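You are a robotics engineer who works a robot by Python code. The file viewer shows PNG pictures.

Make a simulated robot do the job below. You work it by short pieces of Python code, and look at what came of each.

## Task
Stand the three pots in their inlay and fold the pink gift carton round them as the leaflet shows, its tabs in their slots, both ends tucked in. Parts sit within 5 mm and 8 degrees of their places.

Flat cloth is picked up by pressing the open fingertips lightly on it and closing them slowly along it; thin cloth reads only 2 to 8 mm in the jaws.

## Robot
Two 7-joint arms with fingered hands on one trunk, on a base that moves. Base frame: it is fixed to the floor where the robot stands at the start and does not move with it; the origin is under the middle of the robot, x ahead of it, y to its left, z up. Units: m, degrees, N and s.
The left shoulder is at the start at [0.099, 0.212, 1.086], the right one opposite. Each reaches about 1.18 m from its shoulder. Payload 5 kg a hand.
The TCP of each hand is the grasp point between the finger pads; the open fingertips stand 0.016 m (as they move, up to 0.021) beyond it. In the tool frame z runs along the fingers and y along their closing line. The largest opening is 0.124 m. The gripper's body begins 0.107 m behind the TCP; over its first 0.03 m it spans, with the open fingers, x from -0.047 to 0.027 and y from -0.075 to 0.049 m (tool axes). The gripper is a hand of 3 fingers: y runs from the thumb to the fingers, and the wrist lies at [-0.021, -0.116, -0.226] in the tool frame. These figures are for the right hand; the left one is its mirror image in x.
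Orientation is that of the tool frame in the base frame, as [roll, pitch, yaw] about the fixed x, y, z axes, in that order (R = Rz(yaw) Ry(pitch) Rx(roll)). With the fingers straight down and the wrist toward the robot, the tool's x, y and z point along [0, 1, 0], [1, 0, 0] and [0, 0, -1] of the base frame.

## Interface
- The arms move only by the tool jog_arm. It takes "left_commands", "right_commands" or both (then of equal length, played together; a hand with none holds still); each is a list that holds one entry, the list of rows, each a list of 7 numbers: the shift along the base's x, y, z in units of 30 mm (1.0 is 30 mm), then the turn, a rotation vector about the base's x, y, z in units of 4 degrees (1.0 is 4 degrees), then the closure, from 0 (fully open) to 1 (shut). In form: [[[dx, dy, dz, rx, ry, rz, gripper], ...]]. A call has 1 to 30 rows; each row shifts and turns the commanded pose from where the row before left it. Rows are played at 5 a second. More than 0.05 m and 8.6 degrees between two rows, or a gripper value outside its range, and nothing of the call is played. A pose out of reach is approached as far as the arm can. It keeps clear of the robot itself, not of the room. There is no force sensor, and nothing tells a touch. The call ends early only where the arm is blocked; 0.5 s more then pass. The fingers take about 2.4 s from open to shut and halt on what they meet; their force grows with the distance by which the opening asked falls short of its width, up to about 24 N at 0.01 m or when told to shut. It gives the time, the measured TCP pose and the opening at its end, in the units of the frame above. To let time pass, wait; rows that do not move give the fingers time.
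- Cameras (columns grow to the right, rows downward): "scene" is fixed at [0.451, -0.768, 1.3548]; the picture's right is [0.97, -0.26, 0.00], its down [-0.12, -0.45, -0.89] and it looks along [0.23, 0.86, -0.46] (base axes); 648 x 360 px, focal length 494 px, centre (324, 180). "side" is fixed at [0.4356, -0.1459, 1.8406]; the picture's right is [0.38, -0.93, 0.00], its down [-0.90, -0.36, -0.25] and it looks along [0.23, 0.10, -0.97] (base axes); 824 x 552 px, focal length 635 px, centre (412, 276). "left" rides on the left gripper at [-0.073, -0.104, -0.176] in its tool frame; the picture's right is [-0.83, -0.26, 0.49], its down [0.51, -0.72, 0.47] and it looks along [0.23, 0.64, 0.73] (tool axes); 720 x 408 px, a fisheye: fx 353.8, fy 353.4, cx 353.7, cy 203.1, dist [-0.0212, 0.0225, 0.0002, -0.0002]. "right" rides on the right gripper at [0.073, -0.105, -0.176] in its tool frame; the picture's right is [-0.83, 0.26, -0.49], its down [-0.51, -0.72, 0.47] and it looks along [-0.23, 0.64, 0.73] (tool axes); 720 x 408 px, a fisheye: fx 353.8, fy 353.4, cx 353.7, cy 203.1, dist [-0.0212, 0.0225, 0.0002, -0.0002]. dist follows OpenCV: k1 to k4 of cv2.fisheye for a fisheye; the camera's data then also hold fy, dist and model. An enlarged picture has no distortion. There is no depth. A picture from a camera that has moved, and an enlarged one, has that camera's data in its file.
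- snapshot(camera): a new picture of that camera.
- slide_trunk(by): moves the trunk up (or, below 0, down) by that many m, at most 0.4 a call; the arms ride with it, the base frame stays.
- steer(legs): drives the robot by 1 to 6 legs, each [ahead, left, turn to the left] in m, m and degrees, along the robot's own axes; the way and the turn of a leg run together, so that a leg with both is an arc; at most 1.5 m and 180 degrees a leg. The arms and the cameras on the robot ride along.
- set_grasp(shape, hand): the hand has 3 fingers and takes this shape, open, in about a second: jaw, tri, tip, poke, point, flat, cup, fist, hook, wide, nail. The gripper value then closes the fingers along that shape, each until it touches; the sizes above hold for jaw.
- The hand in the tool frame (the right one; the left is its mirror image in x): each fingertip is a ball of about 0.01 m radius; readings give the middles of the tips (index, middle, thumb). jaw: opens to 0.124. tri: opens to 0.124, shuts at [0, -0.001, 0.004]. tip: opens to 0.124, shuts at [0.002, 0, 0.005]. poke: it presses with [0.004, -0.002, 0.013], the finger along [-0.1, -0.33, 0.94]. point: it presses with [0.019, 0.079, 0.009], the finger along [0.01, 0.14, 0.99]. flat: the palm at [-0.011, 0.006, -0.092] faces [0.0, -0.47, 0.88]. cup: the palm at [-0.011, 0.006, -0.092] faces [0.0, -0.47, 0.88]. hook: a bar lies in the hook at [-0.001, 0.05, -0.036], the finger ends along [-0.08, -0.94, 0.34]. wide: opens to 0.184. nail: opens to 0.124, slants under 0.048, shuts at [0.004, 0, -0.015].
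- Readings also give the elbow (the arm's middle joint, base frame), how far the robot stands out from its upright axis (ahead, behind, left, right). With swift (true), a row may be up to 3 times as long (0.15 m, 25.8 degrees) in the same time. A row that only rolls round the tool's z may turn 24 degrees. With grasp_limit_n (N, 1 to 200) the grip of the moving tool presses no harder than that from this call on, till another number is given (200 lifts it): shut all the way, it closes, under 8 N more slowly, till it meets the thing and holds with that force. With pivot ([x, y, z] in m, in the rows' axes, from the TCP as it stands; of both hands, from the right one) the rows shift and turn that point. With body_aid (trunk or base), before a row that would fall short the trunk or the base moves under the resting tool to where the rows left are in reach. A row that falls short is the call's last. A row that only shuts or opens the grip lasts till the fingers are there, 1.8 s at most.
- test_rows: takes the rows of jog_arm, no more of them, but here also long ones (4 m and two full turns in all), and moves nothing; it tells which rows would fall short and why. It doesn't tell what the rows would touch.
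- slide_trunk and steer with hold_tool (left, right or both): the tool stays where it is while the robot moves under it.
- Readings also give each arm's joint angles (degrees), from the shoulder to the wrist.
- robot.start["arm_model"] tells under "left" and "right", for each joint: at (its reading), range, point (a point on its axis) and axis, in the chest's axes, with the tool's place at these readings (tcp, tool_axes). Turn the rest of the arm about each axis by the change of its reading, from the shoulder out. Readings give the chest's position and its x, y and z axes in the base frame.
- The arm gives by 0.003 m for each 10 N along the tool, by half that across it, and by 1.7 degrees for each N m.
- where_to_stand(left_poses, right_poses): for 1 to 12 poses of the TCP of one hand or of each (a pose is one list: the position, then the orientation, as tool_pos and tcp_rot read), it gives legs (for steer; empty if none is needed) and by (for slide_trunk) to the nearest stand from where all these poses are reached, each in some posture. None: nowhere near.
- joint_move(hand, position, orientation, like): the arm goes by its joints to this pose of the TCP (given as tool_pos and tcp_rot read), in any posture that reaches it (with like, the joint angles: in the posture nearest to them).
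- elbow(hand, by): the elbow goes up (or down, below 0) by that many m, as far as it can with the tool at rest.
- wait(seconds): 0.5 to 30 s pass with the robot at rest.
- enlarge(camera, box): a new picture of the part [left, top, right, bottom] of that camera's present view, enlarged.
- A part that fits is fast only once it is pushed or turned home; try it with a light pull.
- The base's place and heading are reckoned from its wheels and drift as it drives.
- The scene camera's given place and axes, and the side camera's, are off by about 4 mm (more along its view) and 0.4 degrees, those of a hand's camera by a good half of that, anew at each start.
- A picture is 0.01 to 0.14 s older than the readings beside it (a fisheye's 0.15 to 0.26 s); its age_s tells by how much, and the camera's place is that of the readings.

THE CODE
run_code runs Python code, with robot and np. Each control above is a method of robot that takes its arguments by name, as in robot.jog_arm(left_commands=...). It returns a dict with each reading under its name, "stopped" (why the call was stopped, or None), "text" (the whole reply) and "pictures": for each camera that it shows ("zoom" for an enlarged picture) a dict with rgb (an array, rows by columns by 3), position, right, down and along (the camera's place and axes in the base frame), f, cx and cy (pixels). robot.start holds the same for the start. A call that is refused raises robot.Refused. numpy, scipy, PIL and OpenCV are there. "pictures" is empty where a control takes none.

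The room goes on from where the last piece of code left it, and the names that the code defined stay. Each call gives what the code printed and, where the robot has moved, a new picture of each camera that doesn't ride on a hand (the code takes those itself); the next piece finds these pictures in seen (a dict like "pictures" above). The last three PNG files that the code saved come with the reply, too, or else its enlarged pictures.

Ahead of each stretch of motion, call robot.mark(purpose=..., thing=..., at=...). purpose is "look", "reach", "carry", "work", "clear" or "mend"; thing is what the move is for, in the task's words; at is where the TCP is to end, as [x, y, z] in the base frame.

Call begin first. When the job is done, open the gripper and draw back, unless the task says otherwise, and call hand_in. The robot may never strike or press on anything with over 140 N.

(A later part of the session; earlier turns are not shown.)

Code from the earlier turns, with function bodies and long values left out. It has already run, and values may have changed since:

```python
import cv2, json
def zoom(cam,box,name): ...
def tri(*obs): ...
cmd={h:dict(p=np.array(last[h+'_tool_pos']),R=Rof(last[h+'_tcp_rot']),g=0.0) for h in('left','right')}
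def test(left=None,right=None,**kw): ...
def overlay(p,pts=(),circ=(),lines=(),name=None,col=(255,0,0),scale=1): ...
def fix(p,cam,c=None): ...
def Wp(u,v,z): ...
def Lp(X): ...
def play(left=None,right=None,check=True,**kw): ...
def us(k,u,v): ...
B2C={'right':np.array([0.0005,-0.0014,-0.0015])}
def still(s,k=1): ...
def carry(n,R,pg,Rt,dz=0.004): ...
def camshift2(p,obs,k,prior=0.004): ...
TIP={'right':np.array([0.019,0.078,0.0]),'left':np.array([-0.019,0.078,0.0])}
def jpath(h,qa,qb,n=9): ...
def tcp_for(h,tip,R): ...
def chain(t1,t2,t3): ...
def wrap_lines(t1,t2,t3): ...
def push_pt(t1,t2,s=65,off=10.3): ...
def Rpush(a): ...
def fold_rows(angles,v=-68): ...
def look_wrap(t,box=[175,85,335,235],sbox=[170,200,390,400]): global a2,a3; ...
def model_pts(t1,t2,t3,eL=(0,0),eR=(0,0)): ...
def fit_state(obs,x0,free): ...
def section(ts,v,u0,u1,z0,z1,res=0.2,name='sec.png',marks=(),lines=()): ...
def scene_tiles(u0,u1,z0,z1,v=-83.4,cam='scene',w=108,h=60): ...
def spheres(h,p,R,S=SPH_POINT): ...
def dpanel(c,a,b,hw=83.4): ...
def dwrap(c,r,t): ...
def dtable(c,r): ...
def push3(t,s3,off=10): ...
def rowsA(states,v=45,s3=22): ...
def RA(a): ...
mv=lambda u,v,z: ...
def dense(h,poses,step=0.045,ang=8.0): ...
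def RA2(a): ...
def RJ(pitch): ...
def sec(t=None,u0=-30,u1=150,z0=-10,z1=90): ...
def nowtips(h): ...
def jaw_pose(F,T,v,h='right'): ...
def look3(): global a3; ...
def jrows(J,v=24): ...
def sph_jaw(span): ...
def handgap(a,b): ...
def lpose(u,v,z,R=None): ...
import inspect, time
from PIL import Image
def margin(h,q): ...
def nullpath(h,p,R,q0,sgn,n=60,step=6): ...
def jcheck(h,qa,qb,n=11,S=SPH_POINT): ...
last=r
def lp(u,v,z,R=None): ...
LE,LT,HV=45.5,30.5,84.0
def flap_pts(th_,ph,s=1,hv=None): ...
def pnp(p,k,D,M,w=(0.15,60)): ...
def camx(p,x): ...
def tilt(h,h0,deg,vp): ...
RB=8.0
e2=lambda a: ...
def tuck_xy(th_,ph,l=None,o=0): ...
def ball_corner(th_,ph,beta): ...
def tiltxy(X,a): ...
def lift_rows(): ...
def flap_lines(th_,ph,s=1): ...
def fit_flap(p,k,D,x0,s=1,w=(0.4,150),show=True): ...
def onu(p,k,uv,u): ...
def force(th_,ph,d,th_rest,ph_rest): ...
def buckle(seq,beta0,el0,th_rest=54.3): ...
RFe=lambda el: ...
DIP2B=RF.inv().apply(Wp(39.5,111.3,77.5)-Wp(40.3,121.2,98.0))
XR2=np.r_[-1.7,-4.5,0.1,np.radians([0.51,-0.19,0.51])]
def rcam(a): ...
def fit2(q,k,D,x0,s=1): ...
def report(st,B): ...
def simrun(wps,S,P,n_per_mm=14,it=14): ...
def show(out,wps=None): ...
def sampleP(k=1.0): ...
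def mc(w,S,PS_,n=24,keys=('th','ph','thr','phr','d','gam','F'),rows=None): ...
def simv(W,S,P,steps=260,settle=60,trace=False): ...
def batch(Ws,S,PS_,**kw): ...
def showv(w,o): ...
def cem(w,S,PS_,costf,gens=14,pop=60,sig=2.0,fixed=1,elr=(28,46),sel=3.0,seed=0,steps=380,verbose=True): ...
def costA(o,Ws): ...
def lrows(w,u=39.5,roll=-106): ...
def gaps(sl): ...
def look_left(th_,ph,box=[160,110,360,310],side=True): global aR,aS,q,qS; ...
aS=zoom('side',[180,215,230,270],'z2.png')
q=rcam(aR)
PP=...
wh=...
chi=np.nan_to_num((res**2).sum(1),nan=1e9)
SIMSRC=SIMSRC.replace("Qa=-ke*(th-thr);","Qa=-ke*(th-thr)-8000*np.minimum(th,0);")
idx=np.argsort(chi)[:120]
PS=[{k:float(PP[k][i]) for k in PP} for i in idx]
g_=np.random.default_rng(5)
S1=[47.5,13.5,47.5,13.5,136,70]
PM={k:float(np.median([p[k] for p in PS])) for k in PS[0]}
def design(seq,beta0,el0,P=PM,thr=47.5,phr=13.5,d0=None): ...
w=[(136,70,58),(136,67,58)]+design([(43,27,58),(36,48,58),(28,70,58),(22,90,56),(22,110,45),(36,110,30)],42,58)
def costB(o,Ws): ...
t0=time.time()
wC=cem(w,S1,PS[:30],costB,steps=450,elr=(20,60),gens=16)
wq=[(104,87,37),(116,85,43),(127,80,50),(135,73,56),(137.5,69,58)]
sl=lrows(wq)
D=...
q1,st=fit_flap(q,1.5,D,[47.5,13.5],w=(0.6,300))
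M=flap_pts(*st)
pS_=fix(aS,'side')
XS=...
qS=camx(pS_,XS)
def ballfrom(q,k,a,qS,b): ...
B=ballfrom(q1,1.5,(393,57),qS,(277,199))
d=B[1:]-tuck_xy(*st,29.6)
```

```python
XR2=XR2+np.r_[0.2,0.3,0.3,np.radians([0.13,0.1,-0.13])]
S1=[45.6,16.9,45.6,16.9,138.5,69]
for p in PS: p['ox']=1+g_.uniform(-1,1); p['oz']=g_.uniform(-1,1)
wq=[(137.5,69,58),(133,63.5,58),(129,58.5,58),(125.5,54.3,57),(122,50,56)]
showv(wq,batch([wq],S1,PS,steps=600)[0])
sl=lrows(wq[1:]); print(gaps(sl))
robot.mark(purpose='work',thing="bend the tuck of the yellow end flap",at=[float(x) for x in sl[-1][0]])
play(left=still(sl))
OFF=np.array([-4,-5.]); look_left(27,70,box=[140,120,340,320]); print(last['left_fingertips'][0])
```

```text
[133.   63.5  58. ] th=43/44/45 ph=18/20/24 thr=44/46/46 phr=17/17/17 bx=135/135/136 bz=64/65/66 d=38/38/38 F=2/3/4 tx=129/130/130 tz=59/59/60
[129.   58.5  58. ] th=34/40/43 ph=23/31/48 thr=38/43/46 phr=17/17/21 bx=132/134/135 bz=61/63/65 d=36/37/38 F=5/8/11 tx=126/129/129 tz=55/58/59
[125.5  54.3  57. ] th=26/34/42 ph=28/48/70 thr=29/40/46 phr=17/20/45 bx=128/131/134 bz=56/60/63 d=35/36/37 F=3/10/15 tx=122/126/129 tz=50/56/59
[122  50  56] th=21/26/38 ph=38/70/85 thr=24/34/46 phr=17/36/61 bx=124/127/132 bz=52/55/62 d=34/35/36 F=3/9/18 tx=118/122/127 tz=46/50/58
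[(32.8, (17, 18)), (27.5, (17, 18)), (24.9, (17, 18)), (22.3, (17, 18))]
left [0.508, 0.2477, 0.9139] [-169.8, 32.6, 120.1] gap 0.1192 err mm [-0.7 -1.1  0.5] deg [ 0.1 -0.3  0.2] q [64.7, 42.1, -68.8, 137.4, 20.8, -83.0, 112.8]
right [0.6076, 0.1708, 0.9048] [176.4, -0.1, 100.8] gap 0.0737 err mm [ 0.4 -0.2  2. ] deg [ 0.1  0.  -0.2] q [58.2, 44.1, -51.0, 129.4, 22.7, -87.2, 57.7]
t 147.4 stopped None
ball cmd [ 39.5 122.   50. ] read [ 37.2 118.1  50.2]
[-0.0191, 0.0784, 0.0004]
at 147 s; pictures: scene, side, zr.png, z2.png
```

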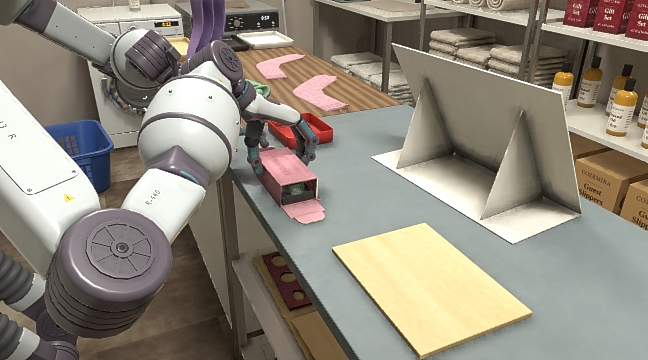

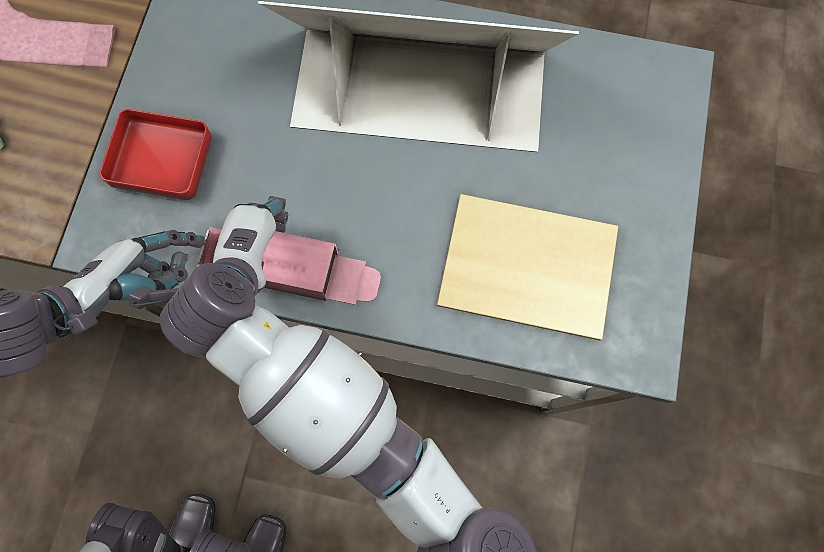

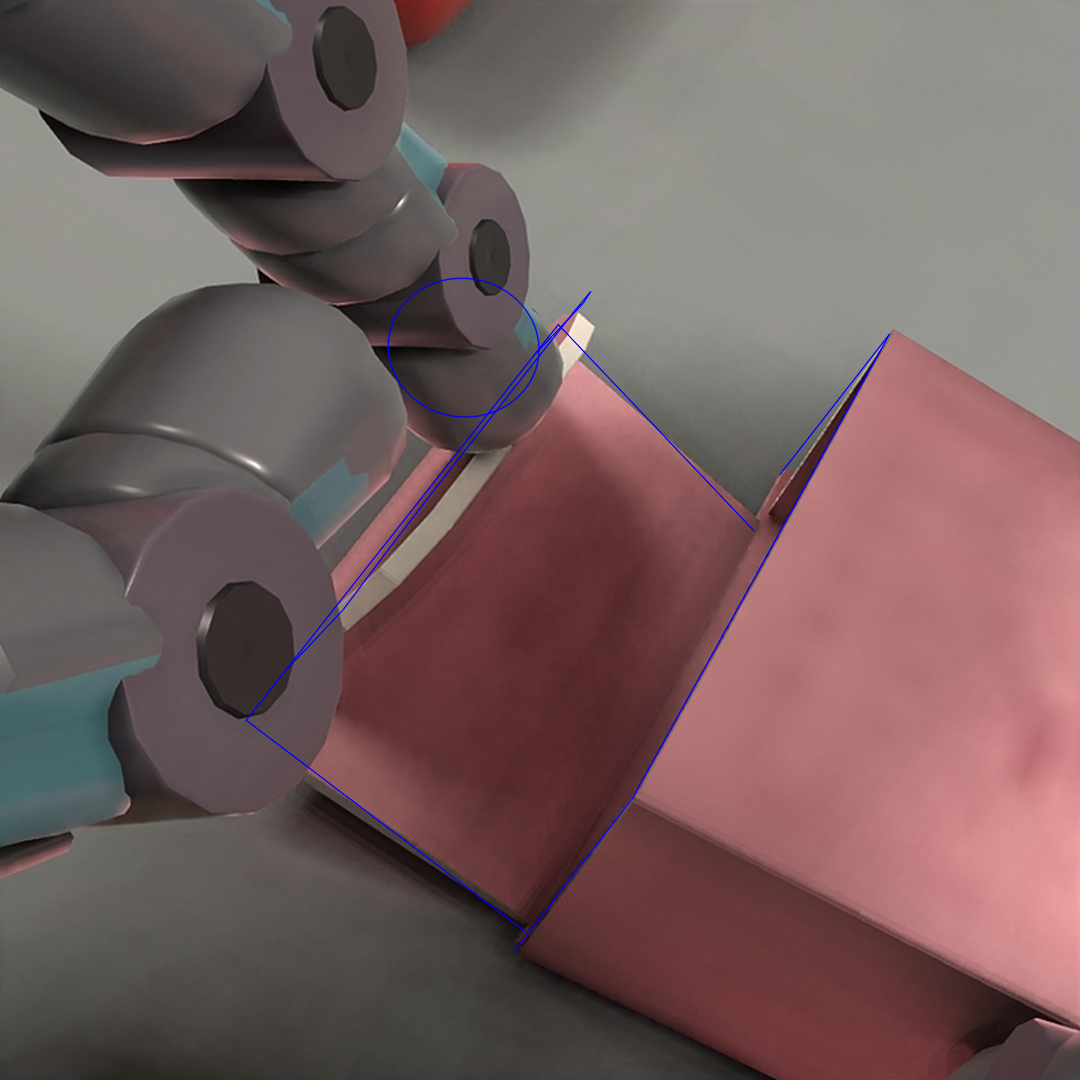

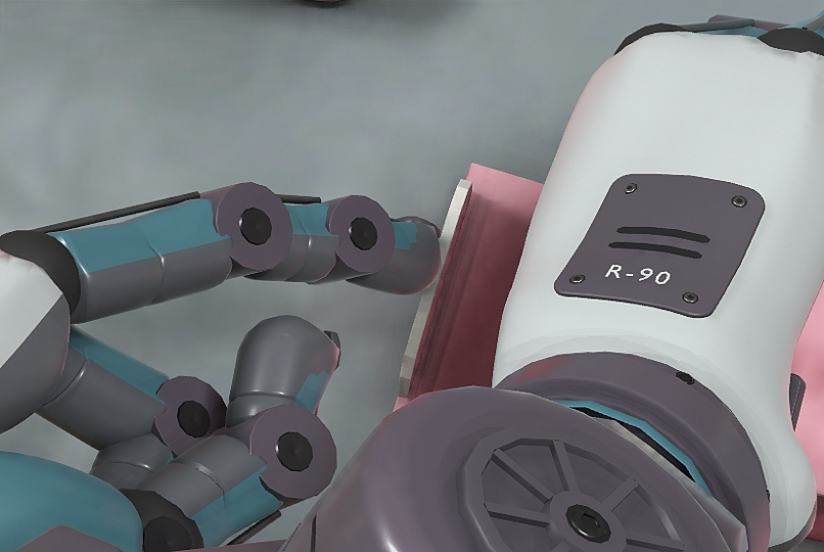

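```python
a=zoom('right',[190,150,290,260],'z3.png')
Image.fromarray(cv2.resize(a['rgb'],None,fx=1.4,fy=1.4,interpolation=cv2.INTER_CUBIC)).save('z3.png')
D=dict(C3=(893,329),c1=(518,947),far=(783,475),t2o=(579,312),t2=(594,326),t4o=(430,515),t4=(452,531),t5o=(382,568),t5=(401,583))
q1,st=fit_flap(q,1.5,D,[24,84],w=(1,500))
st2=fit2(qS,1,dict(ff=(472,165),t2=(471,184),t2o=(461,180),t4=(412,356),t4o=(403,352),t5=(408,381),t5o=(399,377)),[24,84])
B=ballfrom(q1,1.5,(490,257),qS,(362,233)); report(st,B); d=B[1:]-tuck_xy(*st,29.6); print('beta',np.degrees(np.arctan2(d[1],d[0])),np.linalg.norm(d))
overlay(q1,lines=flap_lines(*st),circ=[(Wp(*B),RB/1000)],name='zr.png',scale=1.5,col=(0,0,255))
overlay(qS,lines=flap_lines(*st),circ=[(Wp(*B),RB/1000)],name='z2.png',scale=1.3,col=(0,0,255))
```

```text
cam [-0.5  0.2 -0.3] [ 0.02 -0.   -0.02] theta,phi [19.6 87.5] tip [117.9  44.4] crease [126.9  15.3] res {'C3': 1.0, 'c1': 0.5, 'far': 2.1, 't2o': 1.4, 't2': 1.0, 't4o': 2.5, 't4': 3.1, 't5o': 2.5, 't5': 1.9}
theta,phi [11.8 92.1] tip [121.3  38.9] crease [128.5   9.3] res {'ff': 8.4, 't2': 15.1, 't2o': 15.9, 't4': 25.1, 't4o': 23.4, 't5': 18.8, 't5o': 17.2}
dip [ 37.3 126.7  72.2] [0.1, 0.1] ball [ 38.  123.7  49.6] true-cmd [-1.5  1.7 -0.4]
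ball [ 38.  123.7  49.6] d 33.8 off 5.8
fulcrum d 46.2 off 29.4
beta 47.958185271391756 8.197471089671199
at 147 s; pictures: z3.png, zr.png, z2.png
```

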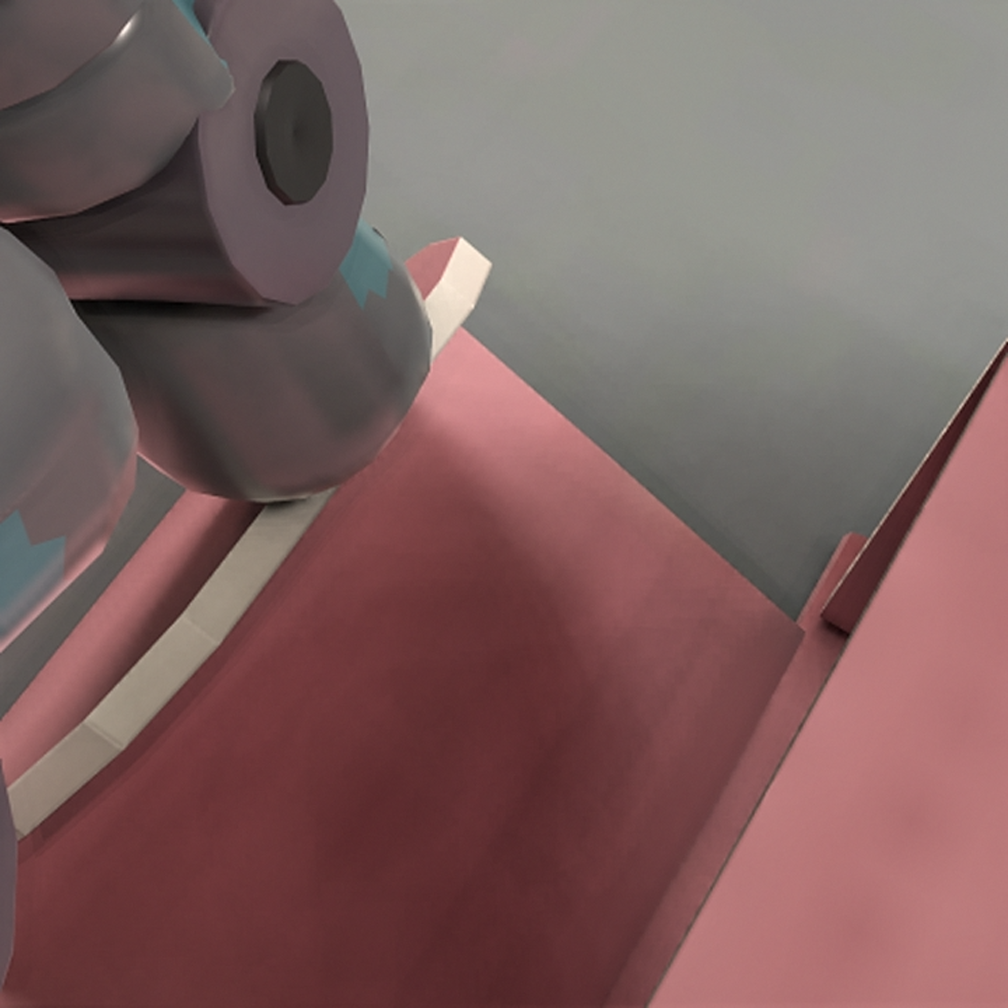

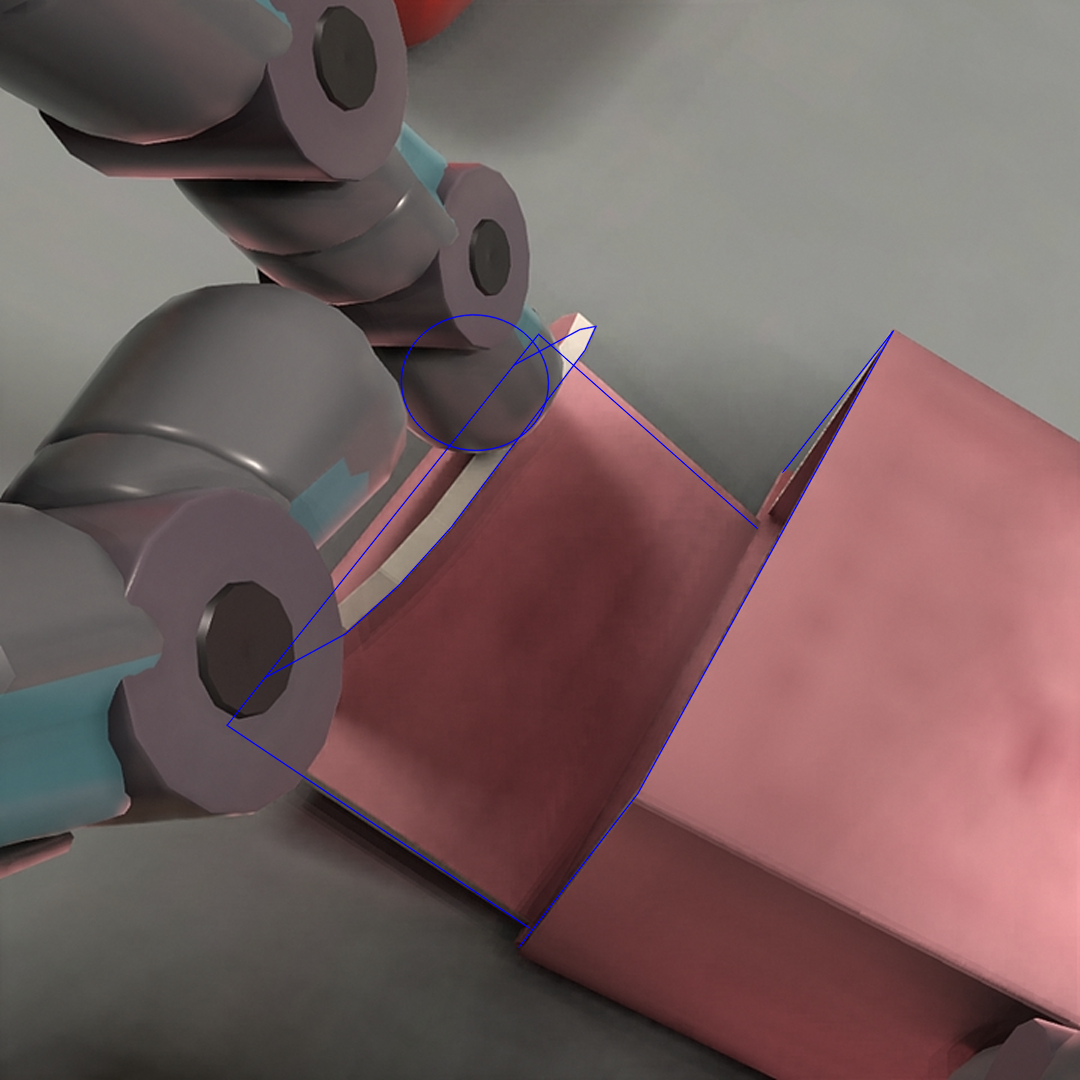

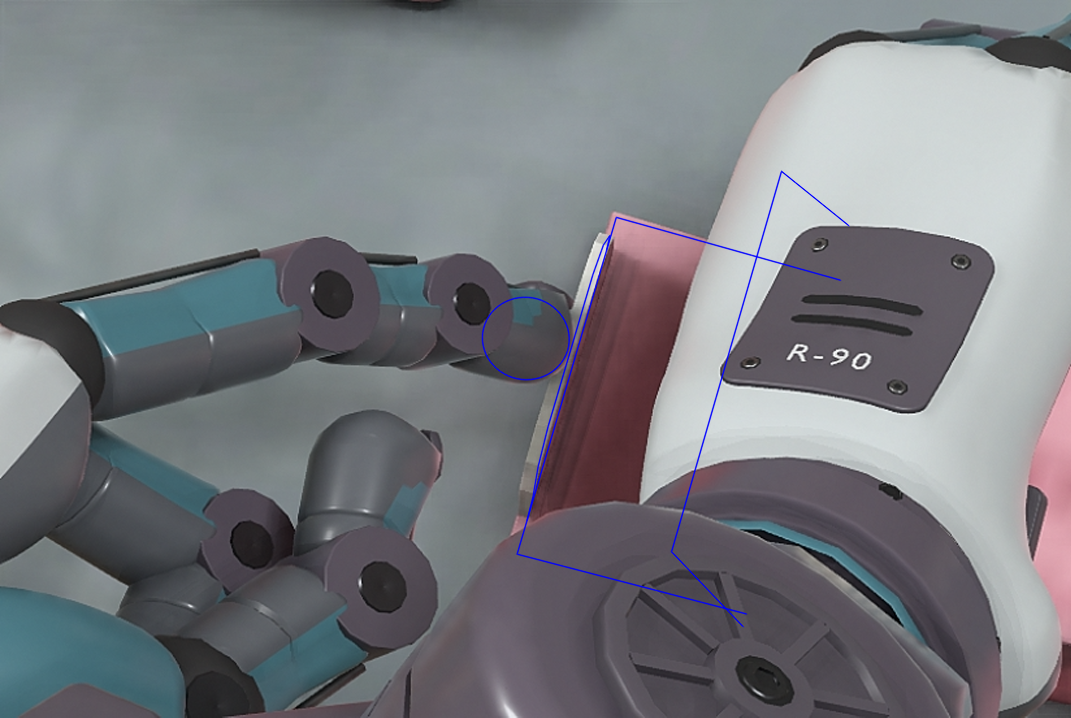

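```python
g_=np.random.default_rng(7); N=12000
Ee=g_.uniform(8,42,N); ae=np.minimum(g_.uniform(45.6,58,N)/(88-Ee),1)
PP=dict(mu=g_.uniform(0.45,1.1,N),muc=g_.uniform(0.3,1.0,N),c=g_.uniform(0.4,1.0,N),ox=g_.uniform(-0.5,1.8,N),oz=g_.uniform(-1.5,1.0,N),ke=np.exp(g_.uniform(np.log(0.5),np.log(5),N)),Ee=Ee,ae=ae)
PP['kt']=PP['ke']*np.exp(g_.uniform(np.log(0.6),np.log(4),N)); PP['Et']=g_.uniform(8,32,N); PP['at']=np.minimum(1,g_.uniform(0.6,1.3,N))
S=np.zeros((N,6)); S[:,0]=47;S[:,1]=7;S[:,2]=np.maximum(0,ae*(45-Ee));S[:,4]=139.8;S[:,5]=56.5
O=simv(np.tile(np.array(wh,float),(N,1,1)),S,PP,steps=420,settle=120)
O2=simv(np.tile(np.array(wq,float),(N,1,1)),np.tile(S1,(N,1)),PP,steps=420,settle=120)
res=np.stack([(O[:,0,1]-7.2)/2.5,(O[:,3,0]-72.3)/1.3,(O[:,3,1]-5.2)/2.5,(O[:,9,0]-87.7)/1,(O[:,9,1]-11)/2,(O[:,9,4]-91.2)/0.8,(O[:,9,5]-63.3)/1,(O[:,9,7]-5.7)/1.5,(O[:,-1,3]-16.9)/2,(O2[:,-1,0]-19.6)/1.2,(O2[:,-1,1]-86.5)/1.8,(O2[:,-1,7]-1.5)/1.3],1)
chi=np.nan_to_num((res**2).sum(1),nan=1e9); idx=np.argsort(chi)[:80]; print(chi[idx].round(1)[::8])
for k in PP: print(k,np.percentile(PP[k][idx],[5,25,50,75,95]).round(2))
print('kt/ke',np.percentile((PP['kt']/PP['ke'])[idx],[5,25,50,75,95]).round(2),'F now',np.percentile(O2[idx,-1,7],[5,50,95]),'phr',np.percentile(O2[idx,-1,3],[5,50,95]),'thr',np.percentile(O2[idx,-1,2],[5,50,95]))
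print(res[idx].mean(0).round(1))
```

```text
[ 8.3 10.3 11.3 11.9 12.2 12.9 13.1 13.4 13.9 14.2]
mu [0.5  0.63 0.68 0.87 1.04]
muc [0.36 0.54 0.71 0.86 0.97]
c [0.49 0.62 0.77 0.9  0.98]
ox [0.07 0.61 0.92 1.34 1.69]
oz [-1.46 -1.19 -0.91 -0.5  -0.07]
ke [0.6  0.75 1.12 1.43 1.98]
Ee [10.47 16.51 25.02 32.57 39.72]
ae [0.64 0.74 0.8  0.95 1.  ]
kt [1.88 2.33 2.73 3.23 4.15]
Et [20.48 22.61 24.52 25.92 28.06]
at [0.87 1.   1.   1.   1.  ]
kt/ke [1.66 2.11 2.69 3.07 3.8 ] F now [2.2542 3.1403 4.4428] phr [54.5223 59.7791 65.7867] thr [20.5226 35.827  45.6   ]
[-0.8  0.4  0.2 -0.2  1.8  0.2 -1.  -0.5  0.3  0.9 -0.6  1.3]
at 147 s; pictures: none, as the robot has not moved
```

```python
PS=[{k:float(PP[k][i]) for k in PP} for i in idx]; SS=O2[idx,-1,:6].astype(float); perm=g_.permutation(len(PS)); PS=[PS[i] for i in perm]; SS=SS[perm]
for p,s in zip(PS[::4],SS[::4]): p['kt']*=0.6; p['ke']=p['kt']*g_.uniform(0.8,1.3); p['mu']=g_.uniform(0.45,1.1)
def costC(o,Ws):
    f=o[:,:,-1]; m=o[:,:,-2]
    e=1.5*np.maximum(f[...,8]-80,0)+2*np.maximum(f[...,9]-46.5,0)+0.25*np.maximum(o[...,1].max(2)-111,0)+0.5*np.maximum(o[...,7].max(2)-6,0)+0.6*np.abs(m[...,9]-44.3)+0.6*np.abs(m[...,8]-88)+0.5*np.maximum(m[...,6]-19,0)
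    return np.sqrt((e**2).mean(1))+0.02*np.linalg.norm(np.diff(Ws[:,:,:2],axis=1),axis=2).sum(1)+0.01*np.abs(np.diff(Ws[:,:,2],axis=1)).sum(1)
w=[(122,50,56),(121,42,45),(120,34,33),(110,42,25),(100,47,22),(91,48,22)]
showv(w,batch([w],SS,PS,steps=600)[0])
t0=time.time(); wD=cem(w,SS[:32],PS[:32],costC,steps=450,elr=(22,56),gens=22); showv(wD,batch([wD],SS,PS,steps=600)[0]); print(time.time()-t0)
```

```text
[121  42  45] th=12/13/27 ph=91/101/104 thr=14/30/46 phr=66/76/82 bx=122/123/124 bz=42/43/44 d=20/32/33 F=2/3/4 tx=110/116/116 tz=37/38/48
[120  34  33] th=5/6/23 ph=109/114/117 thr=10/24/46 phr=79/88/95 bx=121/122/123 bz=34/35/36 d=15/29/31 F=2/3/4 tx=105/114/115 tz=30/31/41
[110  42  25] th=23/24/40 ph=110/114/117 thr=10/24/46 phr=79/89/96 bx=111/112/113 bz=42/43/44 d=12/26/27 F=2/3/4 tx=92/103/104 tz=38/39/44
[100  47  22] th=38/40/56 ph=108/113/116 thr=16/24/46 phr=79/89/96 bx=101/102/103 bz=47/48/49 d=10/24/25 F=2/3/4 tx=80/92/93 tz=41/43/46
[91 48 22] th=50/51/67 ph=110/115/119 thr=21/28/46 phr=80/90/96 bx=92/93/94 bz=48/49/51 d=8/22/23 F=2/3/5 tx=71/83/84 tz=40/43/44
cost 5.5
[115.1  46.7  37.6] th=22/23/27 ph=98/100/103 thr=20/36/46 phr=66/75/81 bx=116/117/118 bz=46/48/49 d=26/30/31 F=2/3/4 tx=107/109/110 tz=42/43/45
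[117.5  38.   29.9] th=13/14/25 ph=107/111/114 thr=14/31/46 phr=75/85/92 bx=118/119/120 bz=38/39/40 d=19/28/29 F=2/3/4 tx=104/111/112 tz=35/36/41
[111.1  42.3  23.4] th=23/24/35 ph=107/111/114 thr=14/31/46 phr=76/86/93 bx=112/113/114 bz=42/43/44 d=16/26/27 F=2/3/4 tx=96/103/105 tz=39/40/44
[96.3 48.5 22. ] th=43/45/55 ph=107/111/115 thr=20/31/46 phr=77/87/94 bx=97/98/99 bz=48/50/51 d=14/23/25 F=2/3/4 tx=80/88/89 tz=43/44/47
[87.4 51.9 22.1] th=53/55/65 ph=105/108/112 thr=25/32/46 phr=77/87/94 bx=91/91/92 bz=51/52/53 d=13/22/24 F=3/4/6 tx=73/81/82 tz=44/46/47
27.111255884170532
at 147 s; pictures: none, as the robot has not moved
```

```python
def costD(o,Ws):
    f=o[:,:,-1]; m=o[:,:,-2]
    e=1.0*np.maximum(f[...,8]-77,0)+1.5*np.maximum(f[...,9]-47,0)+0.25*np.maximum(o[...,1].max(2)-111,0)+0.5*np.maximum(o[...,7].max(2)-7,0)+0.7*np.abs(m[...,9]-44.3)+0.5*np.abs(m[...,8]-88)+0.7*np.maximum(np.abs(m[...,6]-16.5)-1.5,0)
    return np.sqrt((e**2).mean(1))+0.015*np.linalg.norm(np.diff(Ws[:,:,:2],axis=1),axis=2).sum(1)+0.01*np.abs(np.diff(Ws[:,:,2],axis=1)).sum(1)
w=[(122,50,56),(116,43,44),(124,44,38),(131,37,36),(116,38,36),(103,46,36),(93,48,36)]
showv(w,batch([w],SS,PS,steps=600)[0])
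t0=time.time(); wE=cem(w,SS[:32],PS[:32],costD,steps=450,elr=(30,50),gens=24); showv(wE,batch([wE],SS,PS,steps=600)[0]); print(time.time()-t0)
```

```text
[116  43  44] th=16/17/24 ph=104/106/109 thr=17/33/46 phr=72/81/87 bx=117/118/119 bz=43/44/45 d=24/30/32 F=2/3/4 tx=107/110/111 tz=38/39/42
[124  44  38] th=14/15/37 ph=78/95/97 thr=15/31/46 phr=72/81/87 bx=125/125/126 bz=43/44/45 d=12/31/33 F=0/2/3 tx=108/117/118 tz=39/40/55
[131  37  36] th=4/20/42 ph=75/83/96 thr=9/30/46 phr=72/81/87 bx=131/132/133 bz=36/36/38 d=-1/19/34 F=0/0/2 tx=104/121/125 tz=33/45/57
[116  38  36] th=12/30/50 ph=76/106/116 thr=9/30/46 phr=72/82/94 bx=117/119/121 bz=38/39/41 d=1/15/30 F=2/4/7 tx=95/102/111 tz=34/44/60
[103  46  36] th=32/50/69 ph=73/106/116 thr=14/30/46 phr=72/83/95 bx=104/106/107 bz=46/48/49 d=-1/13/28 F=2/4/8 tx=76/86/98 tz=40/47/62
[93 48 36] th=45/59/79 ph=63/107/117 thr=19/33/46 phr=72/83/95 bx=94/96/100 bz=48/50/53 d=-1/14/26 F=2/5/12 tx=68/78/87 tz=41/46/63
cost 4.09
[114.2  47.2  47. ] th=22/23/24 ph=99/101/104 thr=20/36/46 phr=67/76/82 bx=115/116/117 bz=47/48/49 d=29/31/32 F=2/3/4 tx=107/109/110 tz=42/43/44
[112.8  47.4  33.5] th=25/26/32 ph=99/101/104 thr=20/36/46 phr=67/76/82 bx=114/115/116 bz=47/48/49 d=23/28/30 F=1/3/4 tx=103/106/107 tz=43/44/47
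[130.1  44.2  37.6] th=13/31/41 ph=69/76/86 thr=17/36/46 phr=67/76/82 bx=130/131/132 bz=43/43/44 d=7/17/33 F=0/0/1 tx=105/115/123 tz=40/53/57
[113.4  54.   37.3] th=31/42/48 ph=70/79/91 thr=17/36/46 phr=67/76/82 bx=114/115/116 bz=53/53/54 d=17/21/31 F=0/1/2 tx=100/102/107 tz=49/57/61
[101.8  45.1  36.4] th=33/46/52 ph=102/111/118 thr=17/36/46 phr=69/85/93 bx=104/104/106 bz=45/47/49 d=12/16/27 F=2/4/7 tx=85/88/96 tz=40/44/49
[88.6 49.8 34.8] th=50/63/67 ph=101/108/116 thr=27/36/46 phr=69/86/94 bx=92/92/93 bz=49/51/53 d=11/14/25 F=3/4/8 tx=72/75/84 tz=42/45/49
39.71145844459534
at 147 s; pictures: none, as the robot has not moved
```

```python
wq=[(122,50,56),(118,47,49),(114,45.3,42),(110.5,44.8,35),(110.5,44.8,35),(119,49,34),(126,49.5,33),(128.5,48,33)]
showv(wq,batch([wq],SS,PS,steps=500)[0])
sl=lrows(wq[1:]); print(gaps(sl))
robot.mark(purpose='work',thing="bend the tuck of the yellow end flap",at=[float(x) for x in sl[-1][0]])
play(left=still(sl))
OFF=np.array([-1,0.5]); look_left(35,80,box=[140,120,340,320])
```

```text
[118  47  49] th=19/20/22 ph=94/97/100 thr=19/35/46 phr=63/71/77 bx=119/120/121 bz=47/48/49 d=29/32/33 F=2/3/4 tx=111/113/114 tz=42/43/44
[114.   45.3  42. ] th=21/22/29 ph=102/104/107 thr=19/35/46 phr=70/79/85 bx=115/116/117 bz=45/46/47 d=23/30/31 F=2/3/4 tx=104/108/109 tz=40/41/45
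[110.5  44.8  35. ] th=24/25/33 ph=106/109/111 thr=19/35/46 phr=74/83/89 bx=111/112/113 bz=45/46/47 d=21/28/29 F=2/3/4 tx=99/104/105 tz=40/41/44
[110.5  44.8  35. ] th=24/25/33 ph=106/108/111 thr=19/35/46 phr=74/83/89 bx=111/112/113 bz=45/46/47 d=21/28/29 F=2/3/4 tx=99/104/105 tz=40/41/44
[119  49  34] th=23/26/40 ph=82/91/96 thr=19/35/46 phr=74/83/89 bx=119/120/121 bz=48/49/50 d=16/28/31 F=0/1/2 tx=103/111/112 tz=44/47/55
[126.   49.5  33. ] th=21/31/43 ph=75/83/89 thr=19/35/46 phr=74/83/89 bx=126/127/128 bz=48/49/50 d=10/22/31 F=0/0/0 tx=102/111/119 tz=45/51/56
[128.5  48.   33. ] th=20/32/44 ph=75/83/89 thr=19/35/46 phr=74/83/89 bx=128/129/130 bz=47/47/48 d=6/17/30 F=0/0/0 tx=100/109/121 tz=45/52/57
[(32.5, (17, 18)), (45.5, (17, 18)), (60.5, (17, 18)), (60.5, (17, 18)), (71.5, (17, 18)), (80.7, (17, 18)), (82.8, (17, 18))]
left [0.5086, 0.2554, 0.9135] [-156.8, 53.8, 129.1] gap 0.1192 err mm [ 1.3 -0.7  1.2] deg [-0.1  0.   0.2] q [52.2, 51.5, -62.3, 135.9, 16.0, -51.8, 121.6]
right [0.6076, 0.1709, 0.9048] [176.4, -0.1, 100.8] gap 0.0736 err mm [ 0.4 -0.1  2. ] deg [ 0.1  0.  -0.2] q [58.2, 44.1, -51.0, 129.4, 22.8, -87.1, 57.7]
t 149.1 stopped None
ball cmd [ 39.5 128.5  48. ] read [ 38.  125.1  47.9]
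at 149 s; pictures: scene, side, zr.png, z2.png
```

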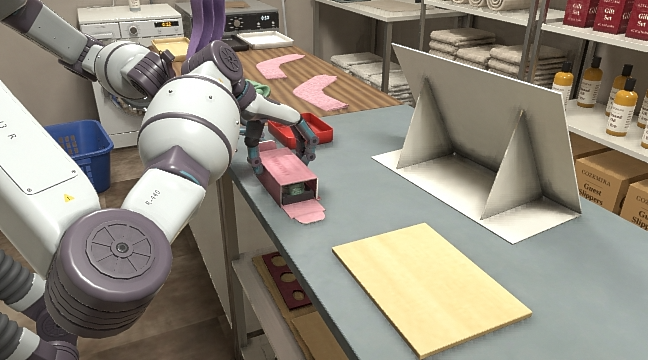

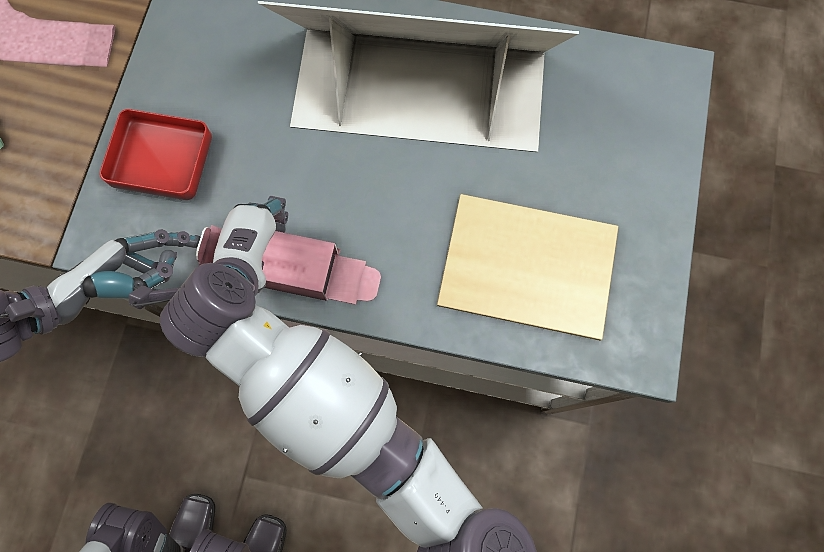

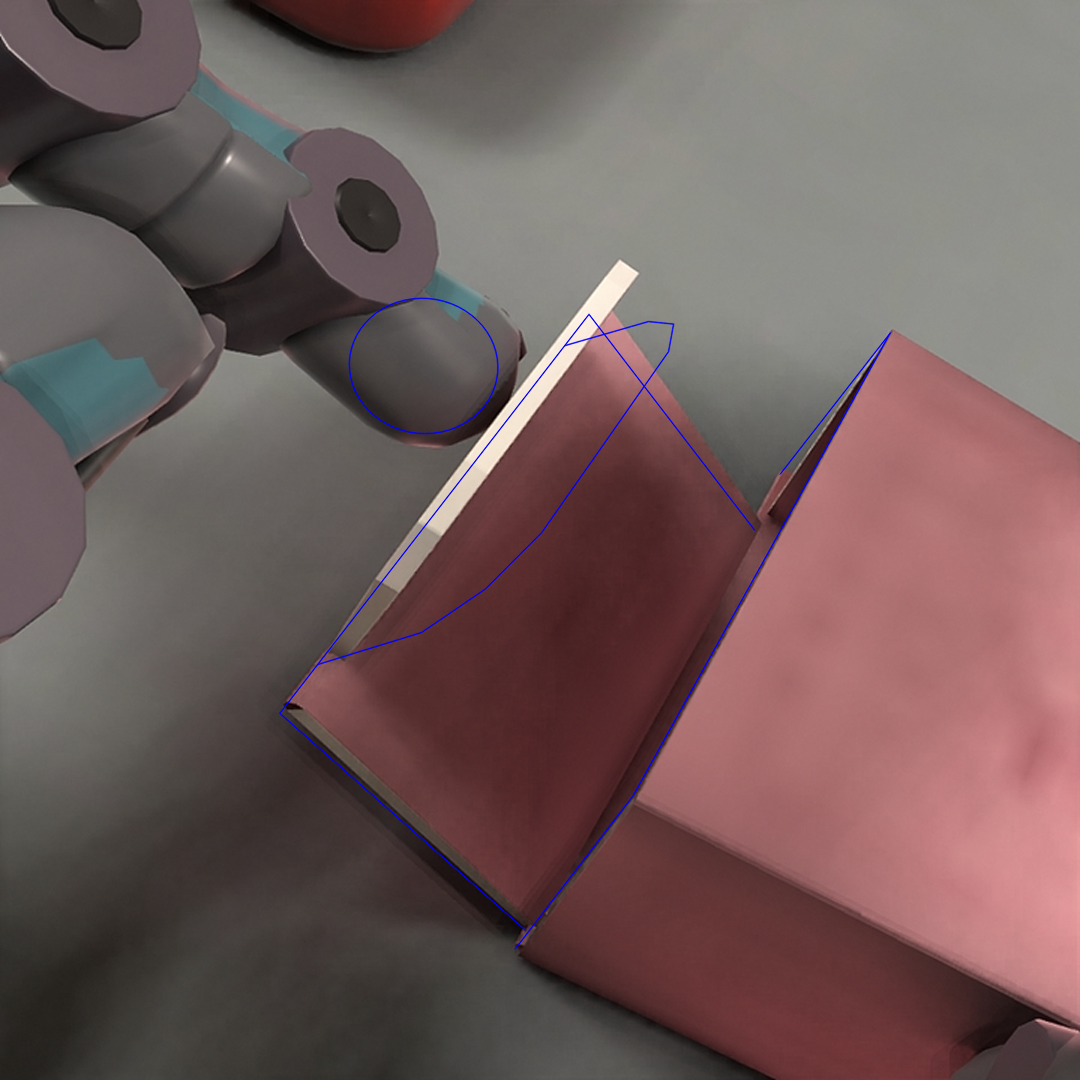

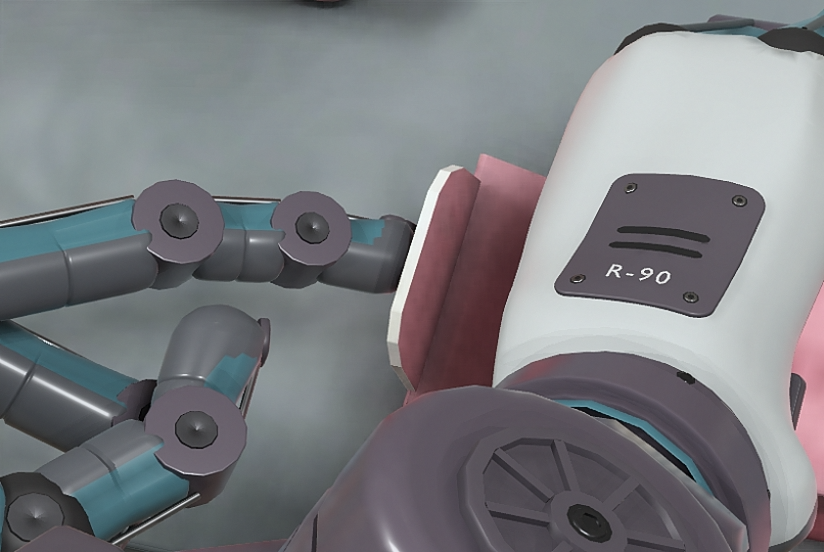

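```python
D=dict(C3=(893,330),c1=(518,947),far=(783,475),fn=(293,708),t2o=(620,260),t2=(638,274),t4o=(467,464),t4=(487,474),t5o=(420,524),t5=(441,537),t6o=(377,579),t6=(398,592))
q1,st=fit_flap(q,1.5,D,[37,56],w=(1,500))
B=ballfrom(q1,1.5,(368,215),qS,(311,228)); report(st,B)
overlay(q1,lines=flap_lines(*st),circ=[(Wp(*B),RB/1000)],name='zr.png',scale=1.5,col=(0,0,255))
overlay(qS,lines=flap_lines(*st),circ=[(Wp(*B),RB/1000)],name='z2.png',scale=1.3,col=(0,0,255))
a=zoom('right',[195,160,265,230],'z3.png')
```

```text
cam [-0.6  0.2 -0.3] [ 0.01 -0.02  0.  ] theta,phi [37.2 59.8] tip [116.5  57.8] crease [120.3  27.5] res {'C3': 0.2, 'c1': 1.0, 'far': 2.3, 'fn': 1.0, 't2o': 2.3, 't2': 0.7, 't4o': 3.3, 't4': 1.6, 't5o': 0.8, 't5': 0.9, 't6o': 3.5, 't6': 3.4}
dip [ 36.7 140.2  68.8] [0.5, 0.5] ball [ 37.5 128.6  49.2] true-cmd [-2.   0.1  1.2]
ball [ 37.5 128.6  49.2] d 20.6 off 9.7
fulcrum d 27.1 off 31.9
at 149 s; pictures: zr.png, z2.png, z3.png
```

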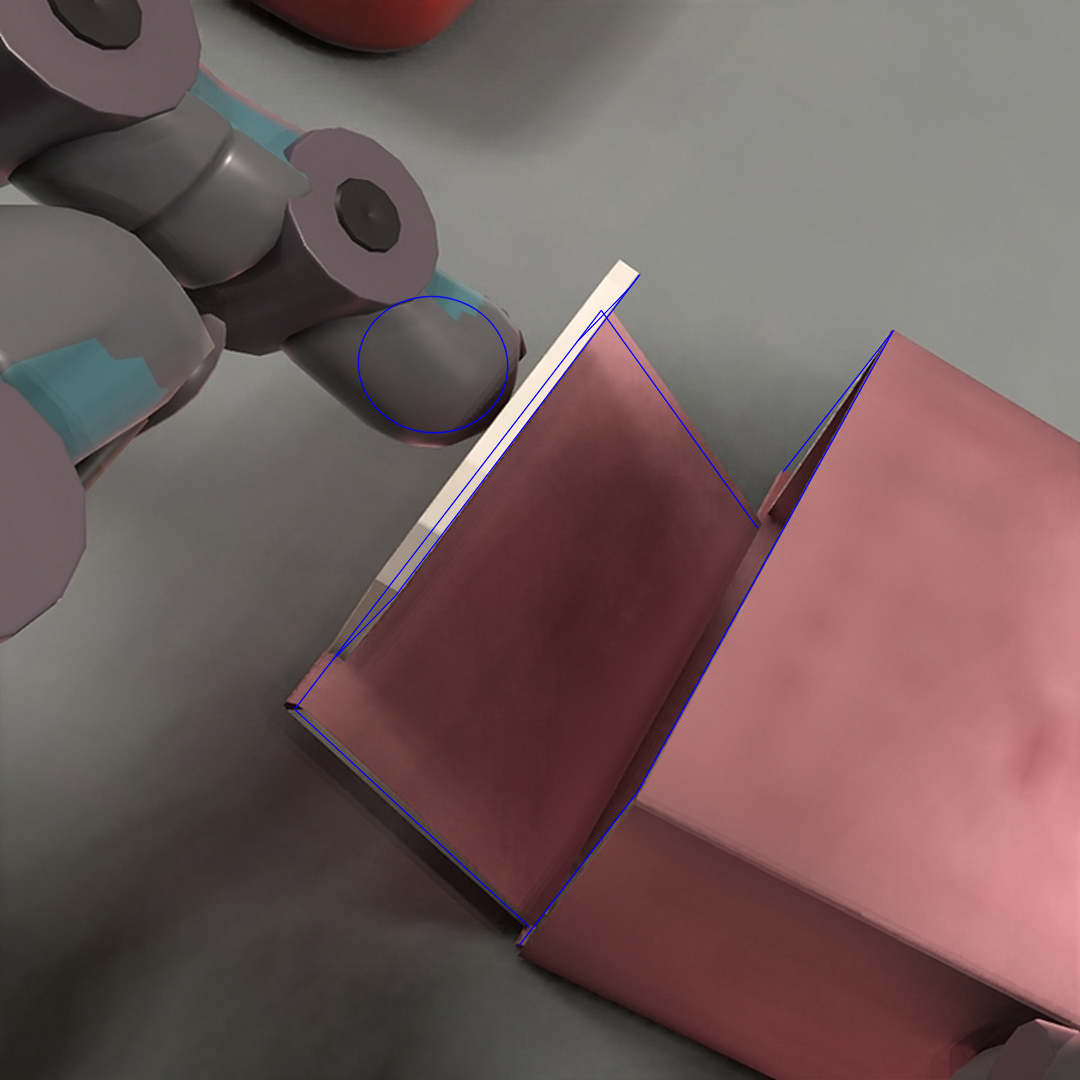

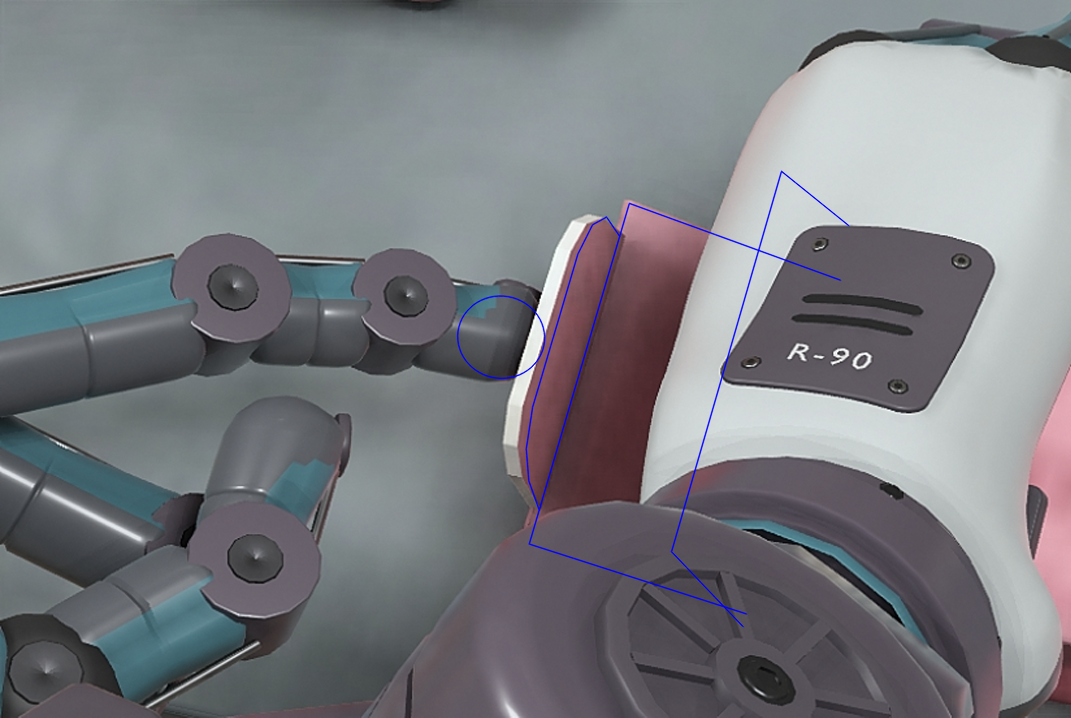

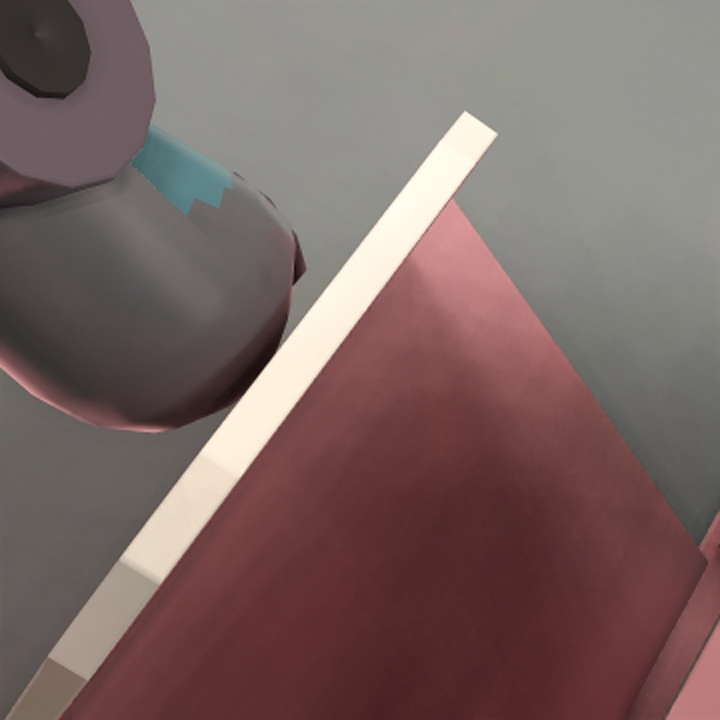

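```python
s_=SIMSRC
s_=s_.replace("thr=np.clip(thr,ae*(th-Ee),np.maximum(ae*(th+Ee),th)); phr=np.clip(phr,at*(ph-Et),np.maximum(at*(ph+Et),ph))","thr=np.clip(thr,ae*(th-Ee),th+Er); phr=np.clip(phr,at*(ph-Et),ph+Er); me=np.clip(me-6000*dth,-Fe,Fe); mt=np.clip(mt-3000*dph,-Ft_,Ft_)")
s_=s_.replace("Qa=-ke*(th-thr)","Qa=me-ke*(th-thr)").replace("Qb=-kt*(ph-phr)","Qb=mt-kt*(ph-phr)")
s_=s_.replace("    pot=P.get(","    Er=(P['Er']/57.3).astype(f32); Fe=(P['fe']/57.3*ke).astype(f32); Ft_=(P['ft']/57.3*kt).astype(f32); me=mt=np.zeros_like(th)\n    pot=P.get(")
SIMSRC2=s_; exec(s_)
wh2=[(137.5,69,58),(129,58.5,58),(122,50,56),(114,45.3,42),(110.5,44.8,35),(119,49,34),(128.5,48,33)]
NAMES=['mu','muc','c','ox','oz','lke','lr','Ee','ae','Et','at','Er','fe','ft']
LO=np.array([0.45,0.3,0.35,-0.3,-1.3,np.log(0.3),np.log(0.6),0,0.4,0,0.4,10,0,0]); HI=np.array([1.2,1.1,1.0,1.6,1.0,np.log(3),np.log(4),30,1,30,1,45,12,12])
def toP(X):
    P={k:X[:,i] for i,k in enumerate(NAMES)}; P['ke']=np.exp(P.pop('lke')); P['kt']=P['ke']*np.exp(P.pop('lr')); return P
def history(X):
    P=toP(X); N=len(X); S=np.zeros((N,6)); S[:,0]=47;S[:,1]=7;S[:,2]=np.maximum(0,P['ae']*(45-P['Ee']));S[:,4]=139.8;S[:,5]=56.5
    O=simv(np.tile(np.array(wh,float),(N,1,1)),S,P,steps=380,settle=100)
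    thr=O[:,-1,2]; phr=O[:,-1,3]; S=np.c_[np.full(N,45.6),np.full(N,16.9),45.6-P['fe'],16.9-P['ft'],np.full(N,138.5),np.full(N,69)]
    O2=simv(np.tile(np.array(wh2,float),(N,1,1)),S,P,steps=380,settle=250)
    res=np.stack([(O[:,0,1]-7.2)/3,(O[:,3,0]-72.3)/1.3,(O[:,3,1]-5.2)/3,(O[:,9,0]-87.7)/1,(O[:,9,1]-11)/2.5,(O[:,9,4]-91.2)/0.8,(O[:,9,5]-63.3)/1,(O[:,9,7]-5.7)/1.5,(phr+P['ft']-16.9)/2.5,(thr+P['fe']-45.6)/1.5,(O2[:,1,0]-19.6)/1.2,(O2[:,1,1]-86.5)/1.8,(O2[:,1,7]-1.5)/1.3,(O2[:,-1,0]-37.2)/1.5,(O2[:,-1,1]-58.5)/2.5],1)
    return np.nan_to_num((res**2).sum(1),nan=1e9),res,O2[:,-1]
g_=np.random.default_rng(11); X=g_.uniform(LO,HI,(6000,len(LO))); X[:,8]=np.clip((45.6-X[:,12])/(88-X[:,7]),0.4,1); X[:,10]=np.clip((g_.uniform(50,60,len(X))-X[:,13])/(108-X[:,9]),0.4,1)
t0=time.time(); chi,res,F_=history(X); i=np.argsort(chi)[:400]; X,chi,res,F_=X[i],chi[i],res[i],F_[i]
for it in range(12):
    a_,b_=g_.integers(0,400,(2,400)); Y=np.clip(X+0.35*(X[a_]-X[b_]),LO,HI); c2,r2,f2=history(Y); acc=np.log(g_.random(400))<(chi-c2)/2
    X[acc],chi[acc],res[acc],F_[acc]=Y[acc],c2[acc],r2[acc],f2[acc]
print(time.time()-t0,np.percentile(chi,[0,25,50,75]).round(1)); idx=np.argsort(chi)[:120]; P_=toP(X[idx])
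for k in P_: print(k,np.percentile(P_[k],[5,25,50,75,95]).round(2))
print(res[idx].mean(0).round(1)); print(np.percentile(F_[idx],[5,50,95],axis=0).round(1))
```

```text
55.42798686027527 [14.5 23.2 28.6 35.7]
mu [0.45 0.52 0.59 0.64 0.75]
muc [0.34 0.61 0.77 0.96 1.1 ]
c [0.51 0.64 0.77 0.9  1.  ]
ox [0.12 0.56 1.   1.31 1.6 ]
oz [-1.3  -1.03 -0.74 -0.32  0.1 ]
Ee [ 0.    6.98 14.24 22.38 30.  ]
ae [0.41 0.5  0.57 0.64 0.77]
Et [16.19 18.79 22.55 26.25 30.  ]
at [0.49 0.56 0.6  0.66 0.72]
Er [11.52 22.09 29.42 36.81 45.  ]
fe [ 0.    0.73  4.11  7.55 11.59]
ft [ 0.    1.88  4.56  7.23 11.08]
ke [0.3  0.42 0.52 0.65 0.87]
kt [1.07 1.23 1.45 1.76 2.26]
[ 0.1 -0.4  0.9 -0.4  2.4 -0.2 -1.4 -1.1  0.4  0.   1.  -1.1  1.5 -0.7 -0.3]
[[ 34.2  54.1  32.7  42.  128.7  46.7  17.6   0.  115.1  56. ]
 [ 36.1  57.7  40.8  51.9 129.6  47.3  20.2   0.  119.1  57.2]
 [ 38.2  61.4  45.6  60.8 130.2  48.1  21.5   0.6 120.6  58.5]]
at 149 s; pictures: none, as the robot has not moved
```

```python
idx=np.argsort(chi)[:120]; idx=idx[g_.permutation(120)]; P_=toP(X[idx]); PS=[{k:float(P_[k][i]) for k in P_} for i in range(120)]; SS=F_[idx,:6].astype(float)
for p in PS[::4]: p['mu']=g_.uniform(0.6,1.1)
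for p in PS[1::4]: p['kt']*=0.65; p['ke']*=1.2
for p in PS: p['oz']+=0.5
def costE(o,Ws):
    f=o[:,:,-1]; m=o[:,:,-2]
    e=1.0*np.maximum(f[...,8]-78,0)+1.5*np.maximum(f[...,9]-47,0)+0.15*np.maximum(o[...,1].max(2)-113,0)+0.5*np.maximum(o[...,7].max(2)-8,0)+0.7*np.abs(m[...,9]-44.3)+0.4*np.abs(m[...,8]-88.5)+0.7*np.maximum(np.abs(m[...,6]-16.5)-2.5,0)
    return np.sqrt((e**2).mean(1))+0.015*np.linalg.norm(np.diff(Ws[:,:,:2],axis=1),axis=2).sum(1)+0.01*np.abs(np.diff(Ws[:,:,2],axis=1)).sum(1)
w=[(128.5,48,33),(127,53,30),(122,46,33),(116,40,38),(110,38,40),(103,44,40),(93,48,38)]
t0=time.time(); wE=cem(w,SS[:30],PS[:30],costE,steps=420,elr=(26,50),gens=24,sig=2.5); showv(wE,batch([wE],SS,PS,steps=600)[0]); print(time.time()-t0)
```

```text
cost 2.25
[129.7  52.4  32.7] th=35/37/40 ph=49/56/62 thr=31/41/46 phr=41/52/61 bx=130/131/131 bz=52/52/53 d=22/24/26 F=0/0/0 tx=114/119/122 tz=56/58/59
[110.7  51.1  33. ] th=41/44/47 ph=76/81/85 thr=31/41/46 phr=41/52/61 bx=112/113/114 bz=52/53/54 d=18/20/21 F=2/3/4 tx=98/99/101 tz=54/57/59
[106.2  43.7  39.4] th=38/41/43 ph=100/105/111 thr=31/41/46 phr=41/52/61 bx=108/109/109 bz=45/47/48 d=15/18/20 F=3/5/7 tx=91/93/95 tz=44/47/49
[105.3  42.   39.7] th=37/40/43 ph=106/111/117 thr=31/41/46 phr=43/54/65 bx=107/108/109 bz=44/45/47 d=14/17/19 F=3/5/7 tx=90/92/94 tz=41/44/47
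[102.3  44.   39.1] th=42/45/48 ph=106/111/116 thr=31/41/46 phr=43/54/65 bx=104/105/106 bz=46/47/48 d=14/16/19 F=3/5/7 tx=86/88/90 tz=42/45/47
[90.6 47.6 38.7] th=59/62/64 ph=105/109/115 thr=31/41/46 phr=43/54/65 bx=92/93/94 bz=50/51/52 d=12/15/17 F=3/5/7 tx=74/76/78 tz=42/45/47
29.864538192749023
at 149 s; pictures: none, as the robot has not moved
```

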